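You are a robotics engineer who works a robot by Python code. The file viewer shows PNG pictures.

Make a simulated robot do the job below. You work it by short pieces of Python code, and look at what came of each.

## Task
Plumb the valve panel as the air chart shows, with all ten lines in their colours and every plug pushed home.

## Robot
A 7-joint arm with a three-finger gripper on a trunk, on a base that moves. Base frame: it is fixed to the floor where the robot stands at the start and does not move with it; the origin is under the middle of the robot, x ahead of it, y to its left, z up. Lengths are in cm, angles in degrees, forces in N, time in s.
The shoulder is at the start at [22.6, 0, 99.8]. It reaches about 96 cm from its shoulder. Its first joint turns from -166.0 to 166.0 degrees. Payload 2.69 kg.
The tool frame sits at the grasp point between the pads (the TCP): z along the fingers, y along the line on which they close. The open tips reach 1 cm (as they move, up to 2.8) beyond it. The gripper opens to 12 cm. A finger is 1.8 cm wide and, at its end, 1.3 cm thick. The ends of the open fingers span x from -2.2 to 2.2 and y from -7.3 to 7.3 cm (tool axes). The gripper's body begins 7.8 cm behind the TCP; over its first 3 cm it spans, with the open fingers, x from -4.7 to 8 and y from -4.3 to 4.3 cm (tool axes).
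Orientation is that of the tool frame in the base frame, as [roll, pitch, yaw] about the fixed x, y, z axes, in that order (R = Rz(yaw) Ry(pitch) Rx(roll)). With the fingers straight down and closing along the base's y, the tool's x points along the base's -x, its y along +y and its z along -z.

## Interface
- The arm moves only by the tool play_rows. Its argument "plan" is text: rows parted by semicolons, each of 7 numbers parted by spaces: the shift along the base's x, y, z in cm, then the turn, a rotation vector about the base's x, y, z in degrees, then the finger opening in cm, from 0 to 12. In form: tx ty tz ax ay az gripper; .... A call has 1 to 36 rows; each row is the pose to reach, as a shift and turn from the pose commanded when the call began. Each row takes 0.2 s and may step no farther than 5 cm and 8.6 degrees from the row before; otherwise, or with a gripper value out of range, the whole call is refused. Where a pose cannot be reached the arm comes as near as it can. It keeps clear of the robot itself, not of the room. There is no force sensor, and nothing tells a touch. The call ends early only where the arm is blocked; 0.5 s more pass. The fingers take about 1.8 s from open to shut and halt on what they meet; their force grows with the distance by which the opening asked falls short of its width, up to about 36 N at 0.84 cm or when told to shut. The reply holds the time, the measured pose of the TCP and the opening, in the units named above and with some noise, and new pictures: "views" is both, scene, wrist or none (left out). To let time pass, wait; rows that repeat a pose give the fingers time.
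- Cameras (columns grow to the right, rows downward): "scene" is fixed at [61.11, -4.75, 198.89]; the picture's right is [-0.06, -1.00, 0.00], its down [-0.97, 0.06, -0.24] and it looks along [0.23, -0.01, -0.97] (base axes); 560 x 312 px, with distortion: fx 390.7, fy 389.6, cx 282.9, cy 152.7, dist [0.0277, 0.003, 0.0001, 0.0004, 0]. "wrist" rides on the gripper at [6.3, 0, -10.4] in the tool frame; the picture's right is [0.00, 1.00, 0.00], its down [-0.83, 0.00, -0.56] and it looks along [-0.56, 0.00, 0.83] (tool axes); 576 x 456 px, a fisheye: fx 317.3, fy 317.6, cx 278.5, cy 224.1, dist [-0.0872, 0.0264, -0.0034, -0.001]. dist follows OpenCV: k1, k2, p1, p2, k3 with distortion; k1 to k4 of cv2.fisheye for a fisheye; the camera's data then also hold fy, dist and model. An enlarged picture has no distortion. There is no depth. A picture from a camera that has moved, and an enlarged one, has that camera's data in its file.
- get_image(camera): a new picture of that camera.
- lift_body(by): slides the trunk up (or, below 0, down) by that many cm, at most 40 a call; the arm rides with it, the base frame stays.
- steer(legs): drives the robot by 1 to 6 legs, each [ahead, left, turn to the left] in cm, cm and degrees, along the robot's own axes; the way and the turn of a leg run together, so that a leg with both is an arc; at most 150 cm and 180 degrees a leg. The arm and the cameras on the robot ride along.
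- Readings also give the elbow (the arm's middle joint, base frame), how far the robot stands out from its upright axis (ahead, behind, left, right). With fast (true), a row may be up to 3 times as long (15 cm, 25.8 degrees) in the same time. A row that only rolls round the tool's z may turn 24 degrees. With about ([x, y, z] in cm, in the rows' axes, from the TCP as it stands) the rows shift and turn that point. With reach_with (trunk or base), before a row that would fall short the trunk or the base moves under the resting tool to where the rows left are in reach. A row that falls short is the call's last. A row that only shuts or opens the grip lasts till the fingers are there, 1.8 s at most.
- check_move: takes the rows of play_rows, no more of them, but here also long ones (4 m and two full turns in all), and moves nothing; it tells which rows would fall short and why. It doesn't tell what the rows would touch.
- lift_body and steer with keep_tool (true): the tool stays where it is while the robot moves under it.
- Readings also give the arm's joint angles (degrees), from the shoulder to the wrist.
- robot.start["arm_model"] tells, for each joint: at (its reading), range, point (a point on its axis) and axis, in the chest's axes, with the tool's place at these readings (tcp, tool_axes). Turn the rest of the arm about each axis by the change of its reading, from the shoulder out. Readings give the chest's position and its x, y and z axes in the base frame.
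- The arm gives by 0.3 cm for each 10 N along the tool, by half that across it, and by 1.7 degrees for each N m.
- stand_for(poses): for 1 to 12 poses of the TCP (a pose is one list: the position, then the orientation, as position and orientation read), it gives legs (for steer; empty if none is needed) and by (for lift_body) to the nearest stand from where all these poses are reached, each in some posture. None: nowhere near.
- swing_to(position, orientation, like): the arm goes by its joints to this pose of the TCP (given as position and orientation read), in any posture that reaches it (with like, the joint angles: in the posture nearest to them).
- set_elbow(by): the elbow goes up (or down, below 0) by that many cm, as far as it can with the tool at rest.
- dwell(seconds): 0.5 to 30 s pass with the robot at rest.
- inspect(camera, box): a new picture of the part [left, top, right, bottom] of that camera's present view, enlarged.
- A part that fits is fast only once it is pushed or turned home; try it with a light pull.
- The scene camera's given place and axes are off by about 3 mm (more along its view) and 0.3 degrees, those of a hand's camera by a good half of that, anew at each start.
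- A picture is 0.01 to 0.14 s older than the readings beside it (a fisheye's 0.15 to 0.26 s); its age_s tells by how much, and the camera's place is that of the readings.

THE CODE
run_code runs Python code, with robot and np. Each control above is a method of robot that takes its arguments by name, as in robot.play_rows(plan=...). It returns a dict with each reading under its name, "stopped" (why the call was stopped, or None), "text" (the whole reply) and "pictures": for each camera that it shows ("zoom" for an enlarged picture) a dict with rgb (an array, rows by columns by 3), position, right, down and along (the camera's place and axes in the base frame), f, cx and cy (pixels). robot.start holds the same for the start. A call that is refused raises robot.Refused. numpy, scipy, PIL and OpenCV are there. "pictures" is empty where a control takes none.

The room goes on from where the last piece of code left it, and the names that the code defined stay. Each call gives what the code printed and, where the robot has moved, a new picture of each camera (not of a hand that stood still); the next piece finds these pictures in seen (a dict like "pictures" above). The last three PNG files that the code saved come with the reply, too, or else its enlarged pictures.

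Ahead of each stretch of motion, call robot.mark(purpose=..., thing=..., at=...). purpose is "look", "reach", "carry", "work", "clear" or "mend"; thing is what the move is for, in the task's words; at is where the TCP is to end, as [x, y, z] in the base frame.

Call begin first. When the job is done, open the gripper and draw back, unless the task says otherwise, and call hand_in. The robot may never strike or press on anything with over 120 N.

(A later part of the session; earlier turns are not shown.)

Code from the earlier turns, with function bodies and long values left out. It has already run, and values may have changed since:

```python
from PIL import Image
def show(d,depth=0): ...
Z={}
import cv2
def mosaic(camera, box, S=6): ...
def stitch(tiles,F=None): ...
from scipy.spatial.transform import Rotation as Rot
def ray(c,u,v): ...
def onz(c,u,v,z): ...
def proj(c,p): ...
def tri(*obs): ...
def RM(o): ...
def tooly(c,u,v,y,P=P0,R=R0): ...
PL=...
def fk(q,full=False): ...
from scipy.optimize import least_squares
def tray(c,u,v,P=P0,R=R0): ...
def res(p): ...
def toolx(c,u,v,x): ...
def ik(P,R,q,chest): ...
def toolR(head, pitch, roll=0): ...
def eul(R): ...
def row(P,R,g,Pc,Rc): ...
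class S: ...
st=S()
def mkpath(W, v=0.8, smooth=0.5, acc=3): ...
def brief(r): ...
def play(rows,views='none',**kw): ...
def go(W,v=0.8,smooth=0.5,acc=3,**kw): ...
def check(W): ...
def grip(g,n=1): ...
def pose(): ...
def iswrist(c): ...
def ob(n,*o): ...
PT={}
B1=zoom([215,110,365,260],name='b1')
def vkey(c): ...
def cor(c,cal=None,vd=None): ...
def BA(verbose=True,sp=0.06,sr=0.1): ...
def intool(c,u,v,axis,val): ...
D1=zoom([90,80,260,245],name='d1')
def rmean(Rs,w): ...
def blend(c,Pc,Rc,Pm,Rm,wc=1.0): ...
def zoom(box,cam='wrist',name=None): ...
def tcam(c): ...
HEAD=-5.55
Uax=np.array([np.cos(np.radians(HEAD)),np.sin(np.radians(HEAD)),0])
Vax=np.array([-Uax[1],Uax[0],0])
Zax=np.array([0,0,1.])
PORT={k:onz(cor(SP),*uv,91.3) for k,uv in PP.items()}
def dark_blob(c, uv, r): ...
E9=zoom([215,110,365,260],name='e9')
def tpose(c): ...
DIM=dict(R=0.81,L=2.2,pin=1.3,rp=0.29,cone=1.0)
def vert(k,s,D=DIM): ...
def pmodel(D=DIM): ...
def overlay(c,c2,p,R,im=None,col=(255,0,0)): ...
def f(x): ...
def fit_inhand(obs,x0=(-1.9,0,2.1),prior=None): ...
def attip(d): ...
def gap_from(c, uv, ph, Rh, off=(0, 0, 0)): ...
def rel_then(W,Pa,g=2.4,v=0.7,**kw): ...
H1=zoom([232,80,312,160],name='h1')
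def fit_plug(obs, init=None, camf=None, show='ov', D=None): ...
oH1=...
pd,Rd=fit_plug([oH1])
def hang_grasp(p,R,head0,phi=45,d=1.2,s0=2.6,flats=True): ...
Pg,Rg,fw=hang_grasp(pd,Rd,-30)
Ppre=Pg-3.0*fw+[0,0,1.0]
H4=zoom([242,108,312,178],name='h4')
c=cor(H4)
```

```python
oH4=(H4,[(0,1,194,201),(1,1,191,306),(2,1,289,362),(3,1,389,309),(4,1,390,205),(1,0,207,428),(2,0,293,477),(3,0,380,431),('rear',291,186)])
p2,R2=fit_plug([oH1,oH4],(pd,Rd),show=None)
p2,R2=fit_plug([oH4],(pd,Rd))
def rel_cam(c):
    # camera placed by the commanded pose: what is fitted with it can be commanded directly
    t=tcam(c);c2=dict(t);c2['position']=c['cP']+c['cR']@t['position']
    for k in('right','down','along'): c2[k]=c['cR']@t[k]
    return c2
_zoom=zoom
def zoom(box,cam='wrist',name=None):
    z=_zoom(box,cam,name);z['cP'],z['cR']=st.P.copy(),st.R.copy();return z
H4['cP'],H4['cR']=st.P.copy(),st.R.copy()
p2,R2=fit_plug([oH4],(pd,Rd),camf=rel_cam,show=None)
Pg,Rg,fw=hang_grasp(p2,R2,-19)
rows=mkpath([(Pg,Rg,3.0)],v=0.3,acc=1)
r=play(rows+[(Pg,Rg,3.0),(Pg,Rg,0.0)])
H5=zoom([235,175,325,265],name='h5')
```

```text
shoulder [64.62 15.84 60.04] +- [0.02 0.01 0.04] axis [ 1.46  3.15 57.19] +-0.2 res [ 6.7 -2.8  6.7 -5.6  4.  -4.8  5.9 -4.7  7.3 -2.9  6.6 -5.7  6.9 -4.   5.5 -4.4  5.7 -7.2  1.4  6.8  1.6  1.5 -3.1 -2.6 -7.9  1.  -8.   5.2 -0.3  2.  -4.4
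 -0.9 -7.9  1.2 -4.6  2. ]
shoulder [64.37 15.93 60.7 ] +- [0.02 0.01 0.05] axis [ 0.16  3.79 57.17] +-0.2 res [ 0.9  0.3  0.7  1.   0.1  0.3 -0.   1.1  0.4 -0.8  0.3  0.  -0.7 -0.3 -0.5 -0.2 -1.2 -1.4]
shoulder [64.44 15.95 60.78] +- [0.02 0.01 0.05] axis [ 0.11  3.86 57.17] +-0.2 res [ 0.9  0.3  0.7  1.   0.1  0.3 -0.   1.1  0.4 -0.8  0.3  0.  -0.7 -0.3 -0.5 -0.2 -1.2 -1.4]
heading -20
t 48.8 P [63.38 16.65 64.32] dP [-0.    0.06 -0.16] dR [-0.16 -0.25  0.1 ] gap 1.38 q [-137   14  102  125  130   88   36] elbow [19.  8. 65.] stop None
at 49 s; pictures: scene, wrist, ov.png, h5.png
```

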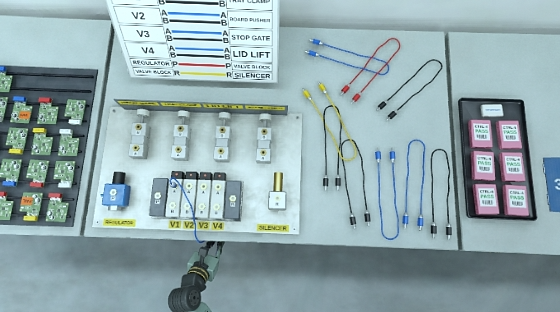

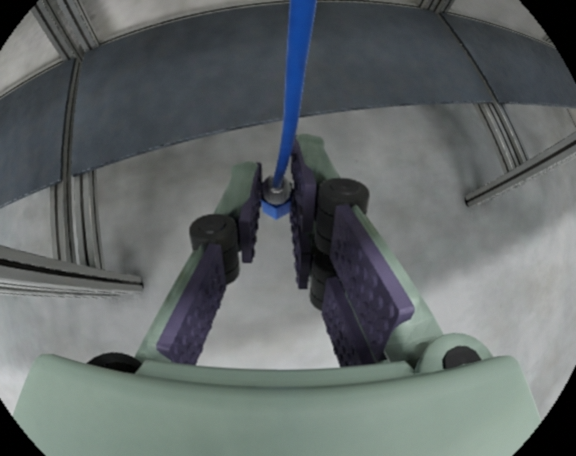

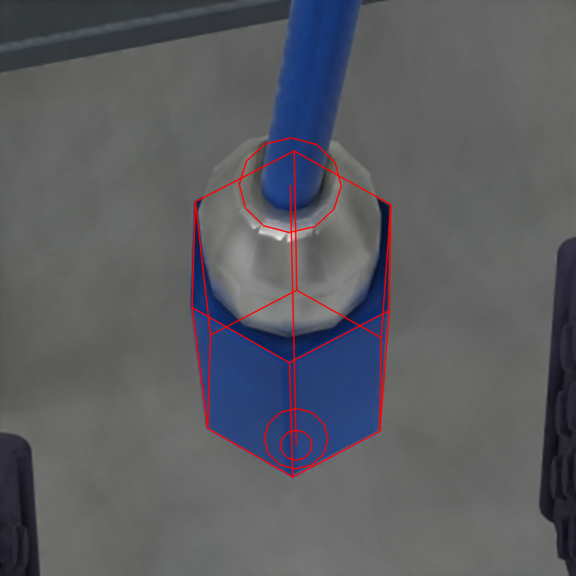

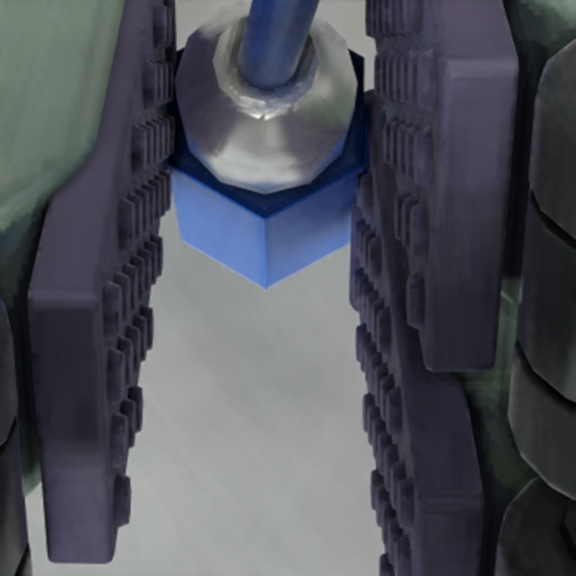

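```python
H6=zoom([247,165,307,225],name='h6');print(H6['f'],H6['cx'],H6['cy'])
pin_,Rin=st.R.T@(p2-st.P),st.R.T@R2
for k,s in [(0,1),(1,1),(2,1),(3,1),(4,1),(1,0),(2,0),(3,0)]: print(k,s,proj(tcam(H6),pin_+Rin@vert(k,s)))
```

```text
2148.7 297.9 488.4
0 1 [176.89 205.96]
1 1 [175.04 323.57]
2 1 [281.29 383.88]
3 1 [388.19 324.63]
4 1 [387.69 207.05]
1 0 [190.58 403.74]
2 0 [282.37 456.18]
3 0 [374.73 404.64]
at 49 s; pictures: h6.png
```

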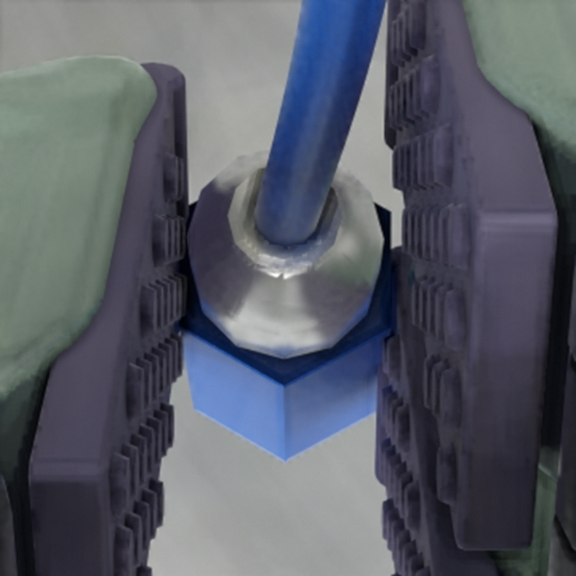

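```python
ph,Rh=fit_plug([(H6,[(1,1,183,329),(2,1,284,385),(3,1,390,329),(4,1,391,213),(1,0,194,408),(2,0,286,461),('rear',286,219)])],(pin_,Rin),camf=tcam)
print('planned',pin_,Rin[:,2]*57.3)
def upright(head,ph,Rh):
    # tool orientation with the held plug upright and the fingers heading as given
    zp=Rh[:,2];f=np.array([0,0,1.])-zp*zp[2];f/=np.linalg.norm(f)
    h=np.array([np.cos(np.radians(head)),np.sin(np.radians(head)),0])
    return np.c_[h,np.cross(Zax,h),Zax]@np.c_[f,np.cross(zp,f),zp].T
for k in PORT:
    if k in PT and k!='SIL': PORT[k]=np.r_[PT[k][:2],91.35]
PORT['SIL']=PT['SIL'].copy()
def over(port,h,R): return PORT[port]+[0,0,h]-R@(ph+Rh@[0,0,-DIM['pin']])
for hd in (-20,-5,10):
    Ri=upright(hd,ph,Rh)
    check([([56,20,72],toolR(-28,45),0),([56,21,90],toolR(-28,40),0),([62,20,103],toolR(-22,42),0),(over('TCA',10,Ri),Ri,0),(over('TCA',0,Ri),Ri,0)])
```

```text
shoulder [-2.01  0.02  3.63] +- [0.03 0.01 0.05] axis [ 41.     0.11 -40.03] +-0.3 res [-1.8 -2.1  1.4  1.2  0.4 -0.5 -0.9  0.5  1.1  0.8 -0.7 -0.5  0.4  0.7]
planned [-1.84  0.    3.44] [ 40.52   0.   -40.52]
every row is in reach
every row is in reach
every row is in reach
at 49 s; pictures: scene, wrist, ov.png
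```

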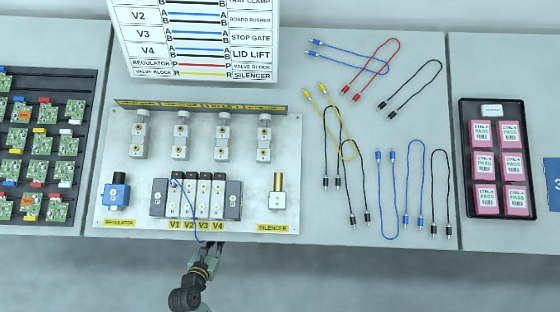

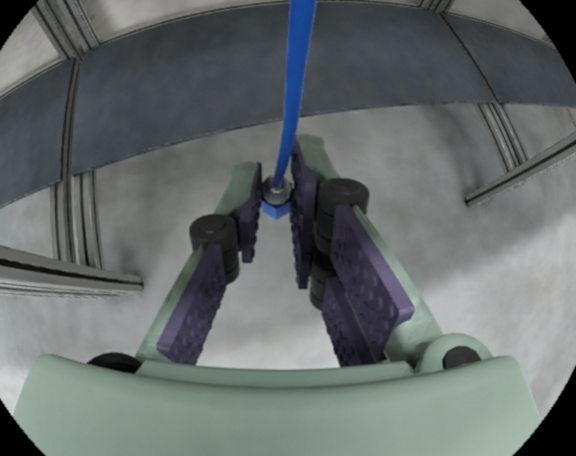

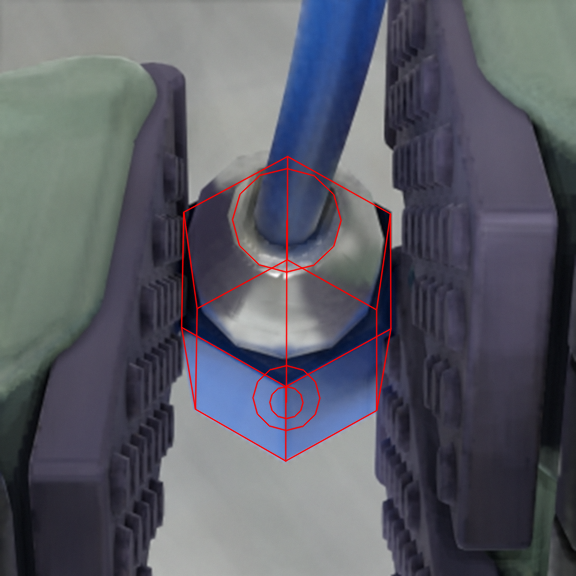

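```python
ch_=onz(cor(D1),332,50,86.3);print('chart foot',ch_,(ch_-PORT['V1A'])@Uax)
print('chart corner',tri((cor(D1),216,36),(cor(Z['chart']),89,246)))
def uvz(u,v,z): p=PORT['V1A']+u*Uax+v*Vax;return np.array([p[0],p[1],z])
Ri=upright(HEAD,ph,Rh)
robot.mark(purpose='carry',thing='blue line, plug to TRAY CLAMP A',at=list(over('TCA',0,Ri)))
W=[([57,20,69],toolR(-26,45),0),([57,22,90],toolR(-26,42),0),([63,23,107],toolR(-18,45),0),(uvz(2,-1,116),toolR(-8,47),0),(uvz(13,-4.5,112),Ri,0),(uvz(13,-3.5,104),Ri,0),(over('TCA',4,Ri),Ri,0)]
t=check(W)
if 'every row' in t: r=go(W,v=0.75)
```

```text
chart foot [117.11  28.86  86.3 ] 37.73422189799192
chart corner (array([110.46,  35.91,  93.52]), [0.15, 0.15])
every row is in reach
t 54.8 P [ 87.49  22.97 100.63] dP [-0.25  0.14 -0.02] dR [-0.24  0.01 -0.22] gap 1.38 q [-66  85  59  88 107  76 -12] elbow [40. 31. 99.] stop None
at 55 s; pictures: scene, wrist
```

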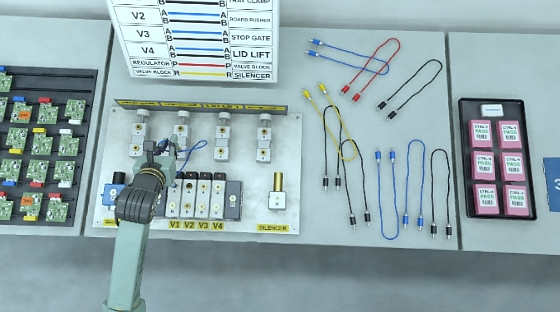

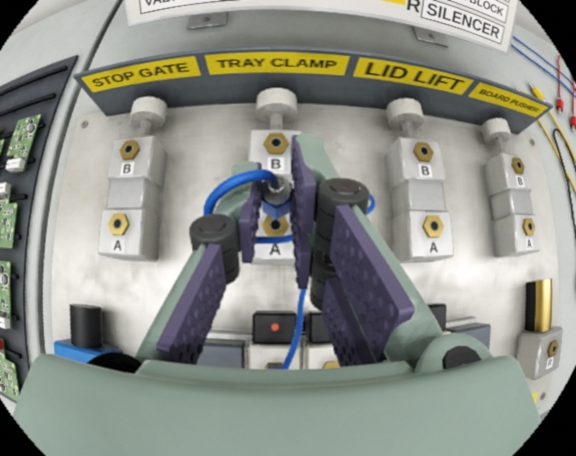

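```python
I1=zoom([190,120,380,310],name='i1');I2=zoom([130,115,240,200],cam='scene',name='i2');I3=zoom([242,170,312,260],name='i3')
```

```text
at 55 s; pictures: i1.png, i2.png, i3.png
```

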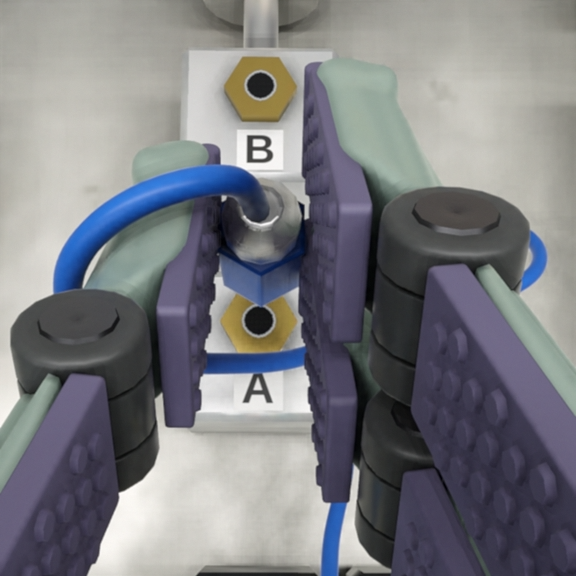

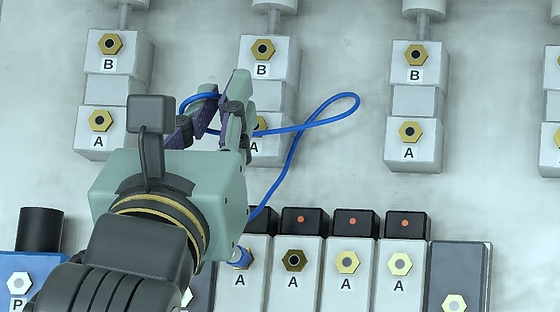

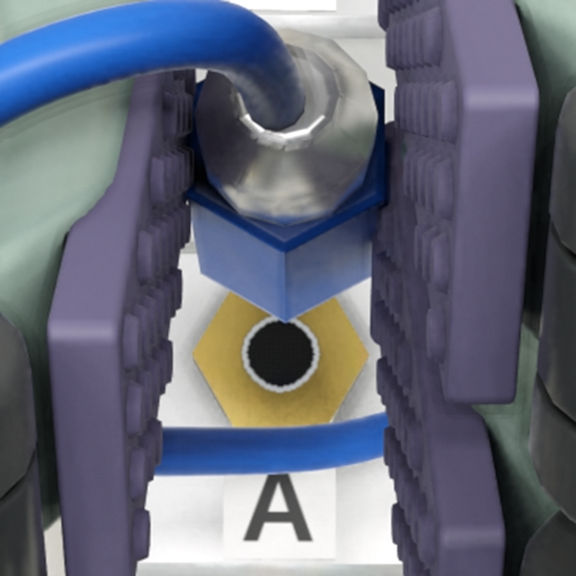

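```python
FILLED={'V1A'}
def fullcam():
    c=robot.get_image(camera='wrist')['pictures']['wrist'];blend(c,st.P,st.R,*pose());c['cP'],c['cR']=st.P.copy(),st.R.copy();return c
def cam_at(t,P,R):
    c2=dict(t);c2['position']=P+R@t['position']
    for k in('right','down','along'): c2[k]=R@t[k]
    return c2
def locate(target=None,verbose=True):
    F=fullcam();c2=cor(F,None,{});L=[]
    for k,p in PORT.items():
        if k in FILLED: continue
        q=p-c2['position']
        if q@c2['along']<3 or np.linalg.norm(q)>45: continue
        uv=proj(c2,p)
        if not(25<uv[0]<550 and 25<uv[1]<352): continue
        z=zoom([uv[0]-24,uv[1]-24,uv[0]+24,uv[1]+24]);zc=cor(z,None,{})
        u=proj(zc,p);dep=q@zc['along']
        ring=np.array([proj(zc,p+0.35*np.array([np.cos(a),np.sin(a),0])) for a in np.linspace(0,6.283,24)]);wh=np.ptp(ring,axis=0)
        if not(40<u[0]<536 and 40<u[1]<536): continue
        b=dark_blob(z,u,0.42*np.sqrt(wh[0]*wh[1])*1.15)
        if b is None: continue
        ok=abs(b[1]/wh[0]-1)<0.17 and abs(b[2]/wh[1]-1)<0.2 and np.linalg.norm(b[0]-u)*dep/z['f']<0.45
        if ok: L.append((k,z,tcam(z),b[0]))
    P0_,R0_=F['tP'],F['tR']
    def f(x):
        R=Rot.from_rotvec(np.radians(x[3:])).as_matrix()@R0_;o=[x[:3]/0.12,x[3:]/0.15]
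        for k,z,t,uv in L:
            oo,d=ray(cam_at(t,P0_+x[:3],R),*uv);o.append(np.cross(PORT[k]-oo,d)/(0.008 if k==target else 0.03))
        return np.concatenate(o)
    s=least_squares(f,np.zeros(6),loss='soft_l1',f_scale=2)
    P,R=P0_+s.x[:3],Rot.from_rotvec(np.radians(s.x[3:])).as_matrix()@R0_
    if verbose: print('holes',{k:round(float(np.linalg.norm(e))*(0.008 if k==target else 0.03),2) for (k,_,_,_),e in zip(L,s.fun[6:].reshape(-1,3))},'\n true-cmd',P-st.P,Rot.from_matrix(R@st.R.T).as_rotvec(degrees=True))
    return P,R
def tip_state(port,P,R):
    t=P+R@(ph+Rh@[0,0,-DIM['pin']])-PORT[port];print('tip-port',t,'axis',(R@Rh[:,2])[:2]*57.3);return t
H7=zoom([247,165,307,225],name='h7')
Pt,Rt=locate('TCA');tip_state('TCA',Pt,Rt)
```

```text
holes {'SGB': 0.02, 'SGA': 0.01, 'TCB': 0.02, 'TCA': 0.0, 'LLB': 0.01, 'LLA': 0.01, 'BPB': 0.01, 'BPA': 0.01} 
 true-cmd [-0.08 -0.03  0.02] [-0.19 -0.06 -0.1 ]
tip-port [-0.07 -0.05  4.02] axis [-0.06  0.19]
at 55 s; pictures: h7.png
```

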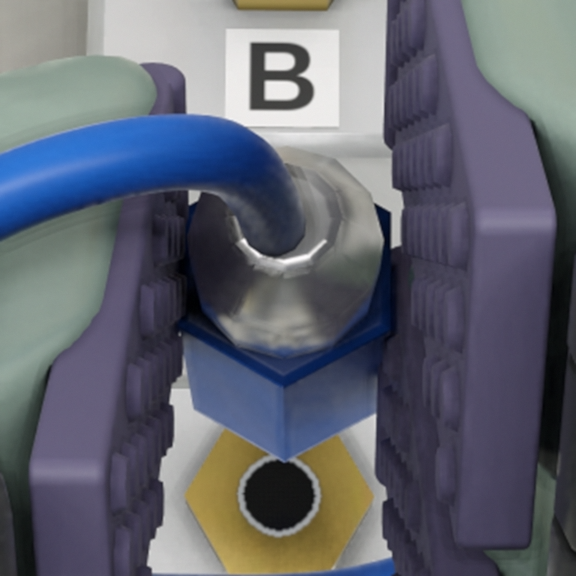

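```python
robot.mark(purpose='work',thing='blue line, plug into TRAY CLAMP A',at=list(over('TCA',-1.33,Ri)))
def servo(port,P,R,h,v=0.25,extra=()):
    t=P+R@(ph+Rh@[0,0,-DIM['pin']])-PORT[port]
    a=R@Rh[:,2];Q=Rot.from_rotvec(np.cross(a,Zax)).as_matrix() if np.hypot(*a[:2])>0.01 else np.eye(3)
    tt=ph+Rh@[0,0,-DIM['pin']];tc=st.P+st.R@tt;Rn_=Q@st.R
    W=[(tc-t+[0,0,hh]-Rn_@tt,Rn_,st.g) for hh in (h,)+tuple(extra)]
    return W
r=go(servo('TCA',Pt,Rt,0.3),v=0.25,acc=1)
Pt,Rt=locate('TCA');tip_state('TCA',Pt,Rt)
I4=zoom([215,150,345,280],name='i4');I5=zoom([130,115,240,200],cam='scene',name='i5')
```

```text
t 55.9 P [87.82 22.75 96.84] dP [ 0.01 -0.13 -0.09] dR [-0.24  0.01 -0.22] gap 1.38 q [-67  82  61  90 109  74 -12] elbow [40. 32. 97.] stop None
holes {'SGB': 0.01, 'SGA': 0.01, 'TCB': 0.02, 'LLB': 0.01, 'LLA': 0.01, 'BPB': 0.01} 
 true-cmd [-0.01  0.04  0.25] [-0.22 -0.04 -0.14]
tip-port [0.07 0.07 0.53] axis [-0.04  0.22]
at 56 s; pictures: scene, wrist, i4.png, i5.png
```

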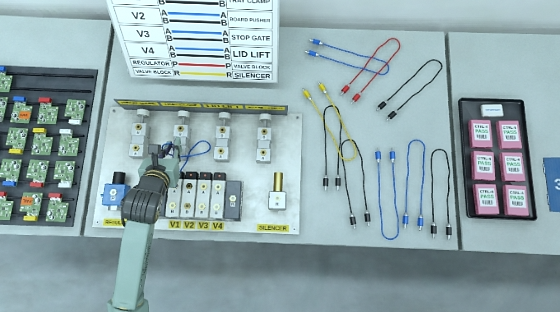

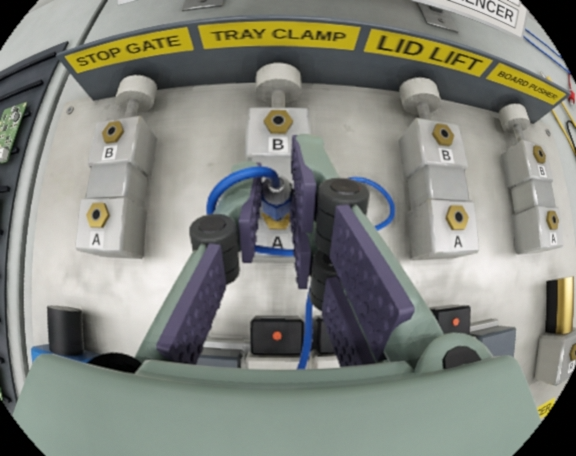

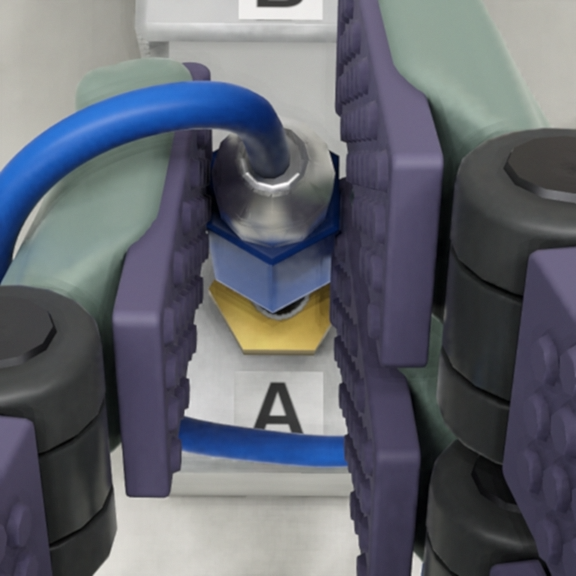

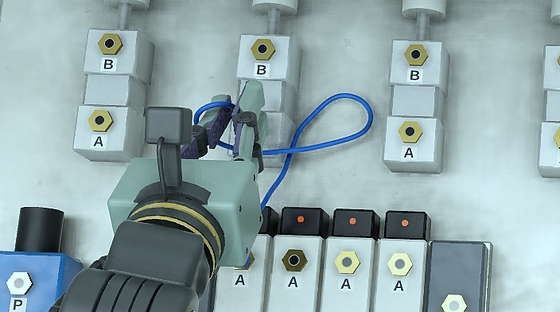

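```python
Wn=servo('TCA',Pt,Rt,0.0)[0];P00,R00=Wn[0],Wn[1]
def push_pose(dep,F):
    # commanded pose for a pin depth dep with a force F along the plug, allowing for the arm's give
    Ft=R00.T@np.array([0,0,F]);dl=Ft*np.array([0.015,0.015,0.03])
    mouth=ph+Rh@[0,0,-DIM['pin']/2];M=np.cross(mouth,Ft)/100*1.7
    R=R00@Rot.from_rotvec(np.radians(-M)).as_matrix()
    return (P00+[0,0,-dep]-R00@dl,R,st.g)
r=go([push_pose(0,0),push_pose(0.35,2),push_pose(0.75,15)],v=0.07,smooth=0,acc=1)
Pt,Rt=locate('TCA');tip_state('TCA',Pt,Rt);print(st.last['chest axes'][0])
H8=zoom([247,165,307,235],name='h8')
```

```text
t 57.2 P [87.76 22.83 95.89] dP [-0.1   0.03  0.58] dR [-0.27 -0.29 -0.12] gap 1.38 q [-67  81  62  91 110  73 -12] elbow [39. 31. 96.] stop None
holes {'SGB': 0.01, 'SGA': 0.01, 'TCB': 0.02, 'LLB': 0.01, 'LLA': 0.01, 'BPB': 0.02} 
 true-cmd [-0.08  0.05  0.6 ] [-0.26 -0.25 -0.19]
tip-port [ 0.03 -0.   -0.74] axis [0.06 0.22]
[1.0, -0.0001, 0.0012]
at 57 s; pictures: scene, wrist, h8.png
```

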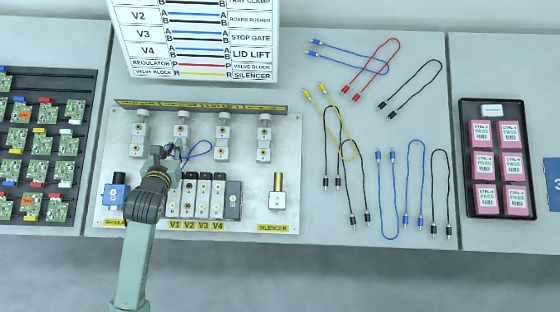

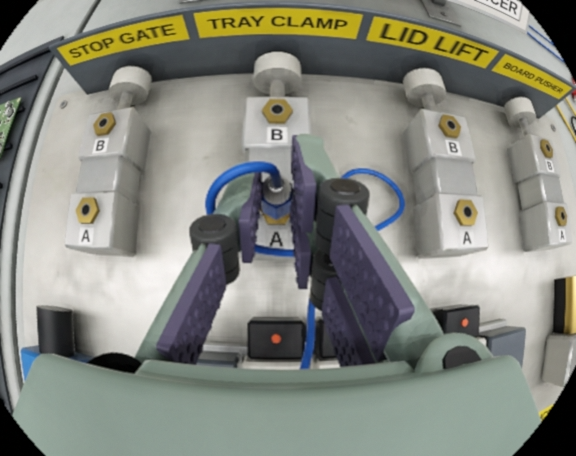

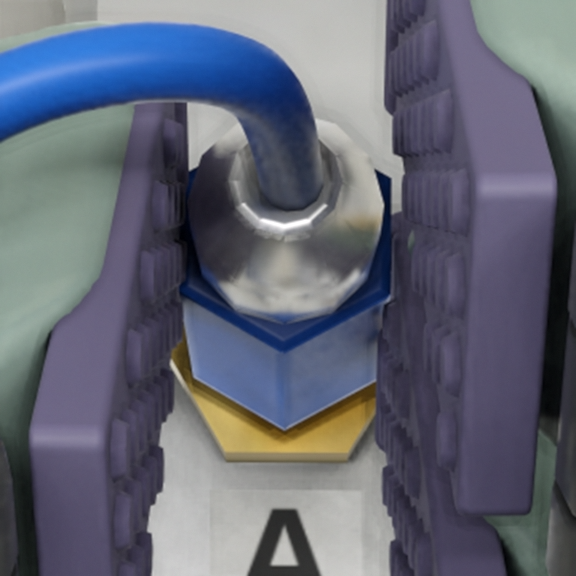

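```python
r=go([push_pose(1.05,28),push_pose(1.36,40)],v=0.07,smooth=0,acc=1)
Pt,Rt=locate('TCA');tip_state('TCA',Pt,Rt);print(st.last['chest axes'][0])
H9=zoom([247,165,307,235],name='h9')
```

```text
t 58.2 P [87.6  22.75 95.42] dP [-0.44 -0.03  1.27] dR [-0.16 -1.12 -0.2 ] gap 1.38 q [-67  80  62  91 111  72 -13] elbow [40. 32. 95.] stop None
holes {'SGB': 0.01, 'SGA': 0.01, 'TCB': 0.02, 'LLB': 0.01, 'LLA': 0.01} 
 true-cmd [-0.27  0.04  1.22] [-0.1  -0.81 -0.1 ]
tip-port [ 0.04 -0.01 -1.29] axis [-0.  0.]
[1.0, 0.0001, 0.0023]
at 58 s; pictures: scene, wrist, h9.png
```

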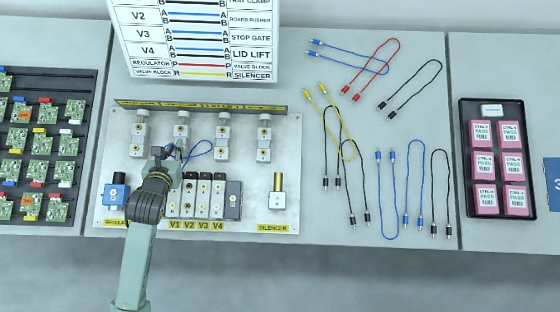

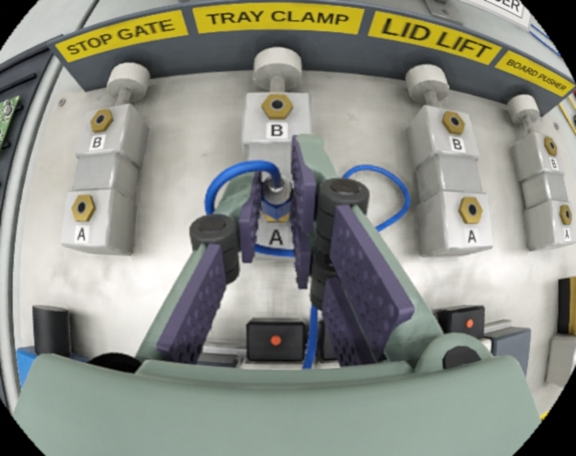

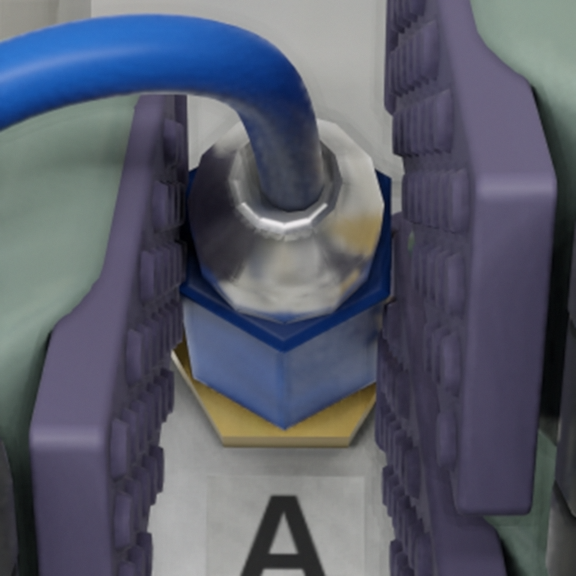

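```python
r=go([push_pose(1.36,50)],v=0.07,smooth=0,acc=1)
Pt,Rt=locate('TCA');tip_state('TCA',Pt,Rt);print(st.last['chest axes'][0])
H10=zoom([247,165,307,235],name='h10')
```

```text
t 58.7 P [87.6  22.74 95.42] dP [-0.52 -0.03  1.5 ] dR [ 0.02 -1.44 -0.19] gap 1.38 q [-67  80  62  91 111  72 -13] elbow [40. 32. 95.] stop None
holes {'SGA': 0.01, 'TCB': 0.04, 'LLB': 0.02, 'LLA': 0.02} 
 true-cmd [-0.34  0.03  1.45] [-0.04 -1.   -0.08]
tip-port [ 0.04 -0.02 -1.28] axis [ 0.01 -0.08]
[1.0, 0.0, 0.0027]
at 59 s; pictures: scene, wrist, h10.png
```

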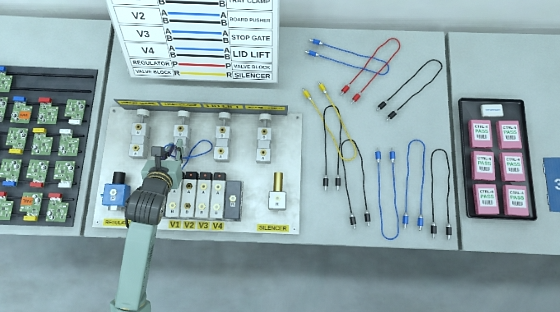

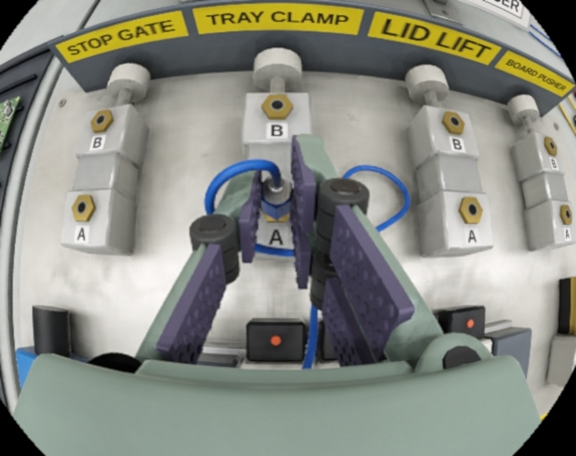

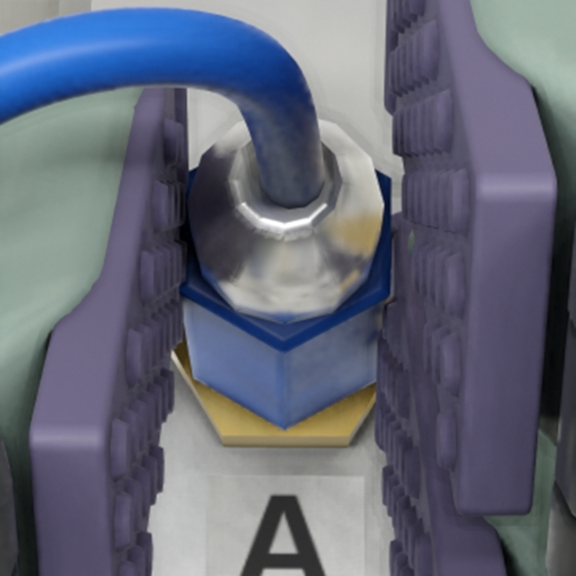

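```python
FILLED.add('TCA')
SL=stitch(mosaic('scene',[290,25,470,250]));Image.fromarray(SL['rgb']).save('lines.png')
ZA=86.88
def lying(c,rear,tip,z=ZA):
    A=onz(cor(c),*rear,z);B=onz(cor(c),*tip,z);d=(B-A);L=np.linalg.norm(d);d/=L
    sh=(A+B)/2+d*(3.2-4.53/2)
    return sh,np.degrees(np.arctan2(d[1],d[0])),L
for k,(a,b) in PL.items(): print(k,*lying(SL,a,b))
```

```text
b1a [ 65.16 -15.59  86.88] 174.03512680646847 4.376258254422852
b1b [ 64.88 -19.77  86.88] 173.54806785470902 4.424645377105494
k1a [ 76.67 -18.55  86.88] 172.5718077555306 4.500369532888144
k1b [ 76.55 -22.09  86.88] 174.01100348463422 4.496232828826786
k2a [ 65.24 -25.46  86.88] -174.7024756458842 4.390858369361075
k2b [ 65.86 -29.57  86.88] 179.73438535481833 4.456341158305437
b2a [ 85.73 -34.75  86.88] -3.037267997269412 4.591401876585511
b2b [ 85.5  -38.94  86.88] -3.4749970279910127 4.541762689928062
b3a [ 64.6  -40.01  86.88] 168.69986032595966 4.432916533681977
b3b [ 63.76 -44.11  86.88] 168.84486523355932 4.468187712600298
k3a [ 61.43 -47.44  86.88] 172.04980033317017 4.449684570002378
k3b [ 60.79 -51.6   86.88] 171.540059371307 4.492446625645362
k4a [ 99.47 -36.95  86.88] 128.72254266009253 4.630189140141953
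k4b [ 96.25 -39.57  86.88] 128.4502484293289 4.678797227622937
ra [105.34 -26.51  86.88] 135.93990381754574 4.61122144867683
rb [102.41 -29.52  86.88] 135.6461124650286 4.5114439660364845
ya [107.91 -19.66  86.88] 26.16540877861841 4.477655259174809
yb [105.99 -14.82  86.88] 29.40571333790925 4.594898933100748
b4a [122.79 -18.59  86.88] 70.54822534520262 4.420497291221164
b4b [118.88 -17.08  86.88] 67.81710457503179 4.451514320005782
at 59 s; pictures: lines.png
```

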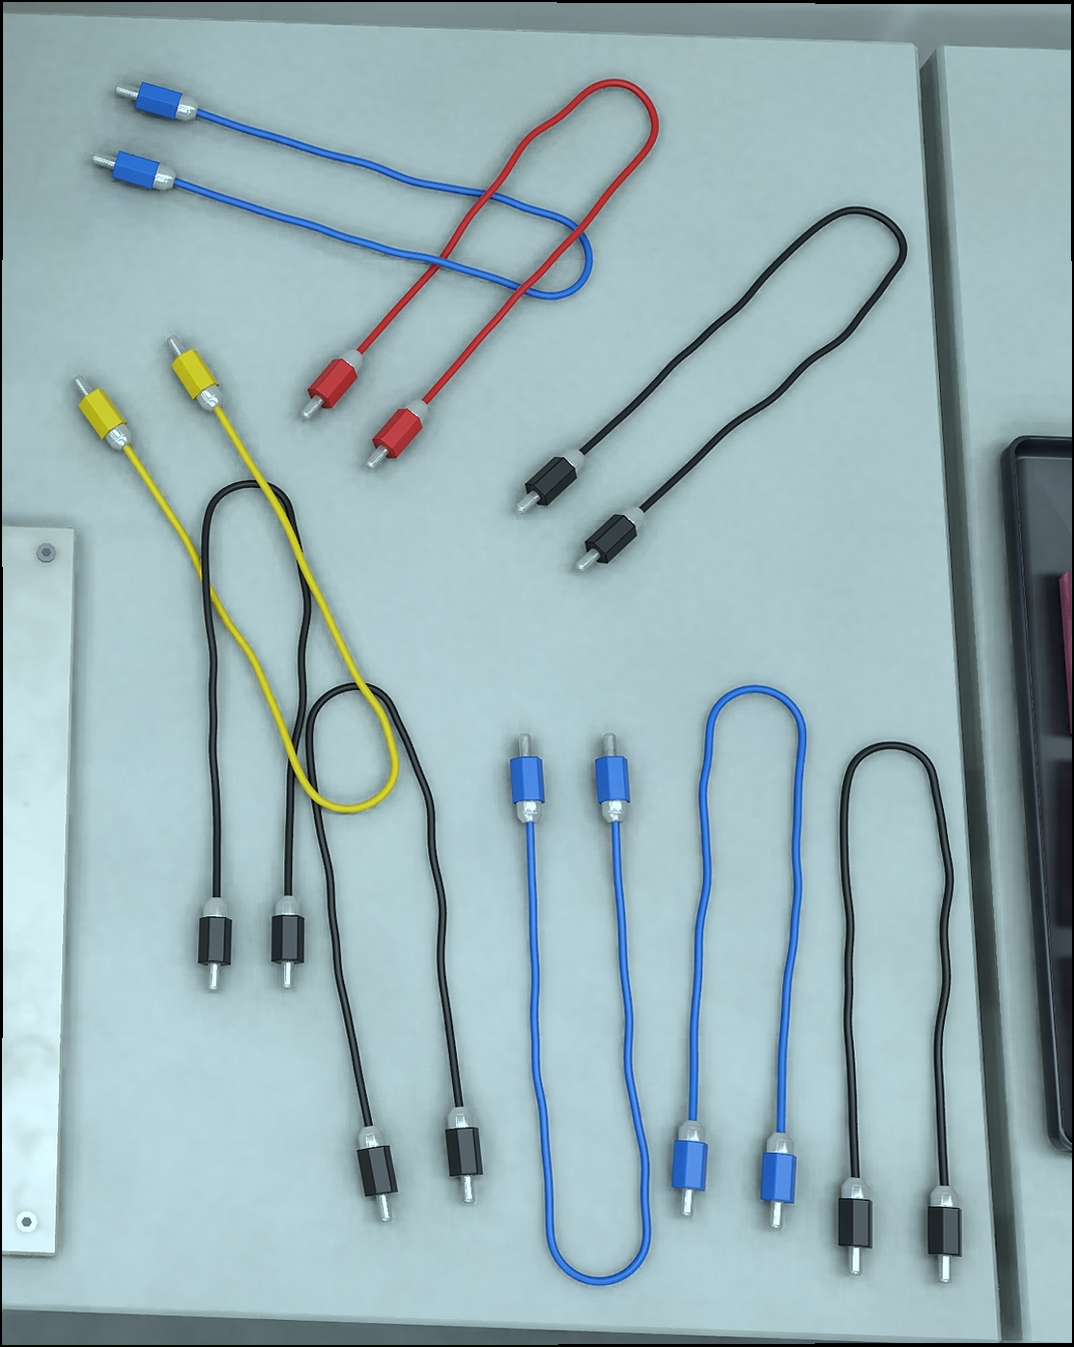

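```python
ZPICK=88.9
def pick_pose(sh,ang,off=2.42,th=2.0):
    R=toolR(ang-180,90+th);P=sh-R@np.array([-off,0,2.1]);P[2]=ZPICK;return P,R
def release_rows(Pa,Ra,W,g=2.4,v=0.8,**kw):
    mid=((st.P+Pa)/2,rmean([st.R,Ra],[1,1]),st.g)
    rows=[mid,(Pa,Ra,st.g),(Pa,Ra,g),(Pa,Ra,g)]
    s=(st.P,st.R,st.g);st.P,st.R,st.g=Pa,Ra,g
    try: rows+=mkpath(W,v,**kw)
    finally: st.P,st.R,st.g=s
    return rows
sh,ang,_=lying(SL,*PL['b3a']);Pk,Rk=pick_pose(sh,ang)
Pa,Ra,_=push_pose(1.29,0)
W1=[(Pa-7*Ra[:,2],Ra,2.8),(Pa-10*Ra[:,2]+[0,-2,4],Ra,3.0)]
W2=[([73,-15,108],toolR(-10,75),3.0),(Pk+[0,1,10],Rk,3.0),(Pk+[0,0,4],Rk,3.0),(Pk,Rk,3.0)]
t=check(W1+W2)
if 'every row' in t:
    rows=release_rows(Pa,Ra,W1+W2,v=0.85)
    robot.mark(purpose='clear',thing='blue line, plug in TRAY CLAMP A',at=list(W1[-1][0]))
    # one stretch; the mark changes where the hand is clear
    play(rows[:9])
    robot.mark(purpose='reach',thing='second blue line, first plug',at=list(Pk))
    play(rows[9:])
    J1=zoom([215,110,365,260],name='j1')
```

```text
every row is in reach
t 61.2 P [ 80.51  19.99 105.54] dP [ 0.01 -0.17 -0.09] dR [ 0.33 -0.2   0.4 ] gap 2.98 q [-71  89  55 100 102  83 -20] elbow [ 37.  33. 101.] stop None
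t 65.4 P [ 66.84 -40.48  89.14] dP [-0.2   0.02  0.24] dR [ 0.04 -0.31 -0.  ] gap 2.98 q [  5 100  84  74  81 100 -68] elbow [ 58.  -6. 107.] stop None
at 65 s; pictures: scene, wrist, j1.png
```

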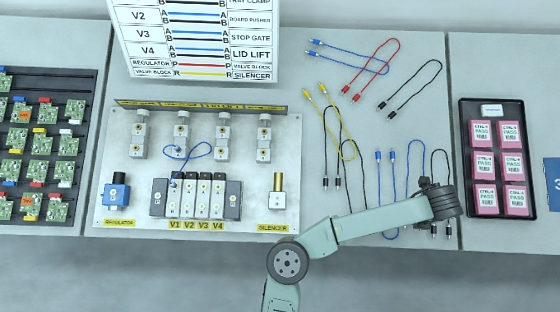

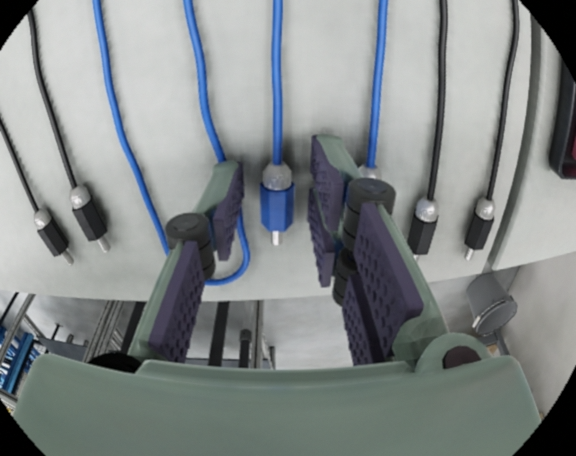

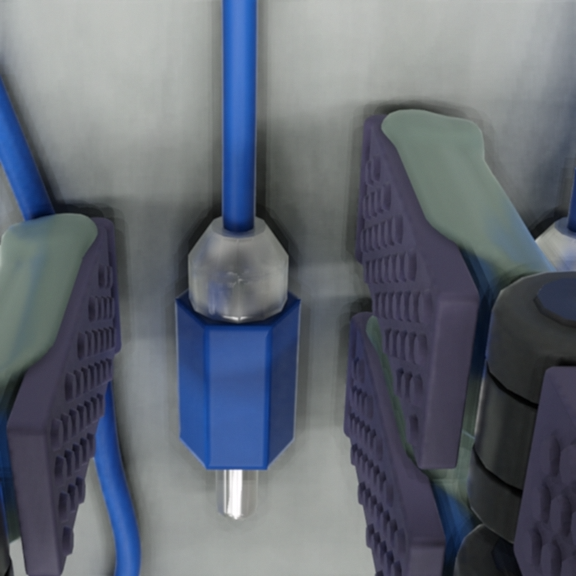

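```python
def top_kp(rl,rr,fl,fr,cl=None,cr=None,rear=None):
    # lying or side-held plug seen with its rear up: corners of the near flat (rear left/right, front left/right), outer rear corners
    L=[(5,1,*rl),(0,1,*rr),(5,0,*fl),(0,0,*fr)]
    if cl: L+=[(4,1,*cl),(1,1,*cr)]
    if rear: L.append(('rear',*rear))
    return L
RN=np.array([[0,0,-1.],[0,1,0],[1,0,0]]).T
p_,R_=fit_plug([(J1,top_kp((207,322),(270,323),(207,468),(267,468),(176,298),(301,298),(239,224)))],(np.array([-2.4,0,2.1]),RN),camf=tcam)
print('world',st.last['position']+RM(st.last['orientation'])@p_,sh,J1['Pg']-st.P)
```

```text
shoulder [-2.42  0.05  2.56] +- [0.04 0.01 0.06] axis [57.3   0.26 -0.68] +-0.9 res [-0.5  0.6  0.6  0.   0.8  0.2 -0.5  0.5  0.8 -1.1 -1.2 -0.3  0.1  0.1]
world [ 64.39 -40.04  86.65] [ 64.6  -40.01  86.88] [-0.04  0.14  0.38]
at 65 s; pictures: ov.png
```

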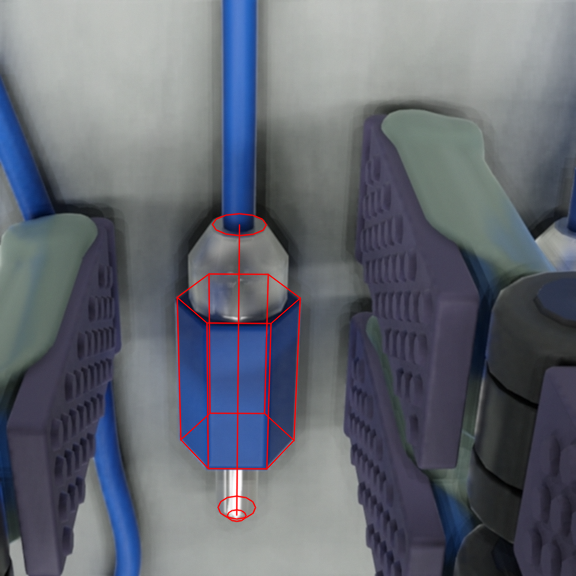

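```python
sh,ang,_=lying(SL,*PL['b3b']);Pk2,Rk2=pick_pose(sh,ang)
robot.mark(purpose='mend',thing='second blue line, its other plug',at=list(Pk2))
go([(Pk+[0,0,2.6],Rk,2.7),(Pk2+[0,0,2.6],Rk2,2.6),(Pk2,Rk2,2.6)],v=0.3,smooth=0.12,acc=1)
J2=zoom([215,110,365,260],name='j2')
```

```text
t 67.5 P [ 66.26 -44.52  88.9 ] dP [0.05 0.08 0.  ] dR [-0.16  0.24 -0.14] gap 2.57 q [ 12 100  85  66  81  99 -68] elbow [ 57. -11. 107.] stop None
at 67 s; pictures: scene, wrist, j2.png
```

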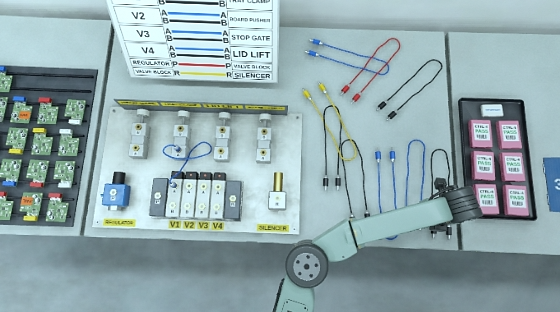

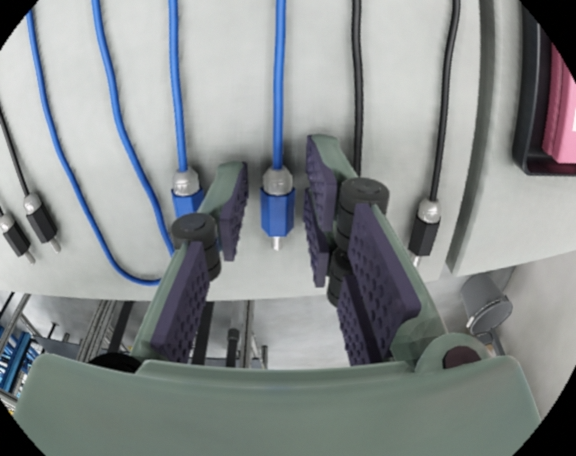

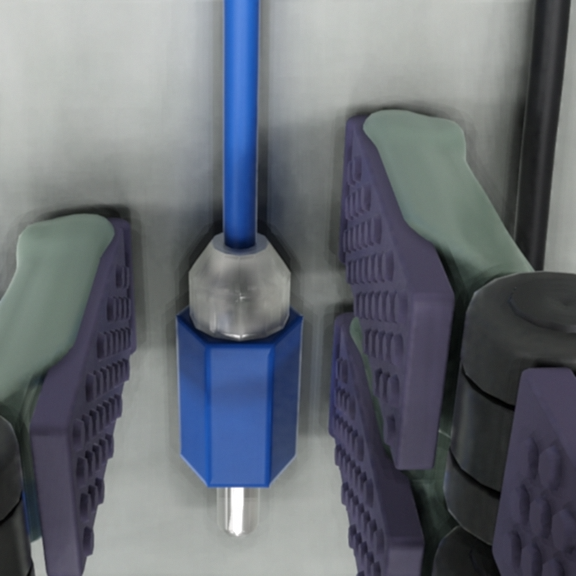

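```python
from scipy.ndimage import map_coordinates,gaussian_filter
def projN(c,X):
    q=(X-c['position'])@np.c_[c['right'],c['down'],c['along']];return np.c_[c['cx']+c['f']*q[:,0]/q[:,2],c['cy']+c['f']*q[:,1]/q[:,2]]
def cone_r(z): return np.interp(z,[2.2,2.68,3.2],[0.64,0.64,0.36])
def edge_samples(o):
    # o: camera in the plug frame
    S=[];R,L=DIM['R'],DIM['L'];ap=R*np.cos(np.pi/6)
    side=[(o[:2]@[np.cos(np.radians(60*k+60)),np.sin(np.radians(60*k+60))])>ap+0.3 for k in range(6)]  # face k: between vertices k and k+1
    top=o[2]>L;bot=o[2]<0
    for k in range(6):
        if side[k] or top: S.append((vert(k,1),vert(k+1,1),1.0))
        if side[k] or bot: S.append((vert(k,0),vert(k+1,0),1.0))
        if side[k] or side[k-1]: S.append((vert(k,0),vert(k,1),0.35 if side[k] and side[k-1] else 1.0))
    t=np.array([-o[1],o[0],0]);t/=np.linalg.norm(t)
    for sg in(1,-1): S.append((sg*t*DIM['rp']+[0,0,-1.1],sg*t*DIM['rp']+[0,0,-0.1],0.7))
    P=[];D=[];Wt=[]
    for a,b,w in S:
        n=max(3,int(np.linalg.norm(b-a)/0.13))
        for s in np.linspace(0.14,0.86,n):
            p=a+s*(b-a);d=(o-p)/np.linalg.norm(o-p);q=p+np.linspace(0.04,5,100)[:,None]*d;rr=np.hypot(q[:,0],q[:,1])
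            if np.any((q[:,2]>L)&(q[:,2]<3.2)&(rr<cone_r(q[:,2])+0.03)): continue
            if p[2]<0 and np.any((q[:,2]>0)&(q[:,2]<L)&(rr<R+0.02)): continue
            P.append(p);D.append((b-a)/np.linalg.norm(b-a));Wt.append(w)
    return np.array(P),np.array(D),np.array(Wt)
def auto_fit(c,p,R,camf=None,ws=(22,14,8,5,3),sig=(0.4,0.4,0.4,4,4,4),name='ov',mask=None,quiet=False):
    camf=camf or tcam;c2=camf(c);sc=c['f']/1500
    im=np.sqrt(c['rgb'].astype(float)+8)*12
    im=np.dstack([gaussian_filter(im[...,i],1.0) for i in range(3)])
    p0,R0_=np.array(p,float),R.copy();x=np.zeros(6)
    def PR(x): return p0+x[:3]+R0_@[0,0,1.1]-Rot.from_rotvec(np.radians(x[3:])).as_matrix()@R0_@[0,0,1.1],Rot.from_rotvec(np.radians(x[3:])).as_matrix()@R0_
    for w in ws:
        w=max(2,w*sc);p,R=PR(x);P,D,Wt=edge_samples(R.T@(c2['position']-p))
        U=projN(c2,p+P@R.T);T_=projN(c2,p+(P+0.01*D)@R.T)-U;T_/=np.linalg.norm(T_,axis=1)[:,None];N=np.c_[-T_[:,1],T_[:,0]]
        ss=np.arange(-w,w+.01,0.5);G=0
        def samp(o,tt):
            X=U[:,None]+(ss+o)[None,:,None]*N[:,None]+tt*T_[:,None]
            return np.stack([map_coordinates(im[...,i],[X[...,1],X[...,0]],order=1,mode='nearest') for i in range(3)],-1)
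        for tt in(-4,-2,0,2,4): G=G+samp(1,tt)-samp(-1,tt)
        G=np.linalg.norm(G,axis=-1)/5;Gw=np.minimum(G,30+0.25*G)*np.exp(-0.5*(ss/(w*0.9))**2)
        j=Gw.argmax(1);g=G[np.arange(len(j)),j];Y=U+ss[j][:,None]*N
        wt=Wt*np.clip((g-2.5)/8,0,1)*(j>0)*(j<len(ss)-1)*(U>4).all(1)*(U<571).all(1)
        if mask: wt=wt*mask(p+P@R.T,U)
        def f(x):
            p,R=PR(x);return np.r_[wt*((projN(c2,p+P@R.T)-Y)*N).sum(1)/1.0,x/np.array(sig)]
        s=least_squares(f,x,loss='cauchy',f_scale=max(0.8,w/4));x=s.x
    p,R=PR(x);res=s.fun[:-6][wt>0.2]/wt[wt>0.2]
    if not quiet: print('fit',p,'axis',R[:,2]*57.3,'n',len(res),'inl',int((abs(res)<1.5).sum()),'med %.2f'%np.median(abs(res)))
    if name:
        o=overlay(c,c2,p,R)
        for y,w_ in zip(Y,wt):
            if w_>0.2: cv2.circle(o,tuple(np.round(y).astype(int)),1,(0,255,0),-1)
        Image.fromarray(o).save(name+'.png')
    return p,R
for c,x in((J1,-2.42),(E9,-2.0),(B1,-2.0)): auto_fit(c,[x,0,2.2],RN,name=None)
auto_fit(H6,pin_,Rin,name='ov2')
p_,R_=auto_fit(J2,[-2.42,0,2.15],RN)
```

```text
fit [-2.5   0.04  2.69] axis [57.29  0.23  1.1 ] n 104 inl 103 med 0.26
fit [-2.02  0.01  2.22] axis [57.29  0.47  0.62] n 99 inl 99 med 0.31
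fit [-2.11  0.2   2.42] axis [57.28  0.82  1.07] n 102 inl 101 med 0.24
fit [-1.59  0.02  2.98] axis [ 42.49   0.48 -38.44] n 72 inl 54 med 0.76
fit [-2.61  0.06  2.45] axis [57.29  0.21  0.87] n 103 inl 94 med 0.32
at 67 s; pictures: ov2.png, ov.png
```

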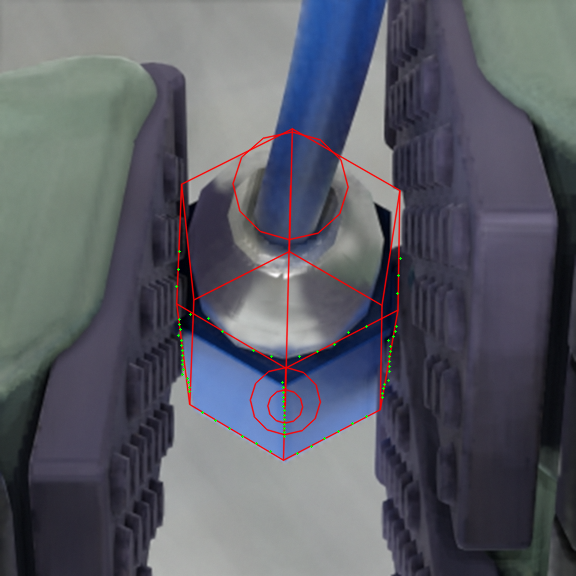

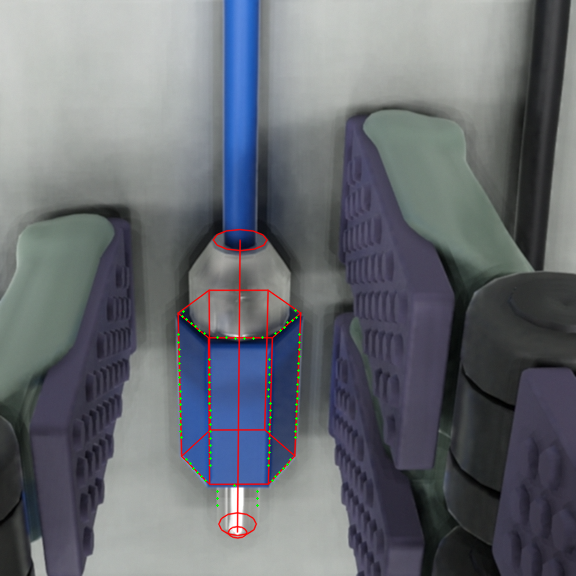

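```python
grip(0.0)
robot.mark(purpose='carry',thing='second blue line, first plug to V2 A',at=[76.2,19.9,93.8])
W=[(st.P+[0,0,6],toolR(-11,90),0),([62,-42,116],toolR(-11,62),0),([54,-32,133],toolR(-9,36,8),0),([52,0,131],toolR(-3,12,15),0)]
t=check(W)
if 'every row' in t:
    go(W,v=0.8)
    K1=zoom([150,0,420,200],name='k1')
```

```text
t 68.4 P [ 66.17 -44.64  88.86] dP [-0.04 -0.04 -0.04] dR [-0.26  0.25 -0.13] gap 1.58 q [ 11 100  85  66  81  99 -68] elbow [ 57. -11. 107.] stop None
would fall short: row 3, 4 (row 3: joint 2, 6 at its end (1 is at the shoulder); short by 14.5 cm and 18.0 degrees; the last pose is in reach with the trunk moved by -5.0 cm; with reach_with the robot looks for a place from which the rows are in reach)
at 68 s; pictures: scene, wrist
```

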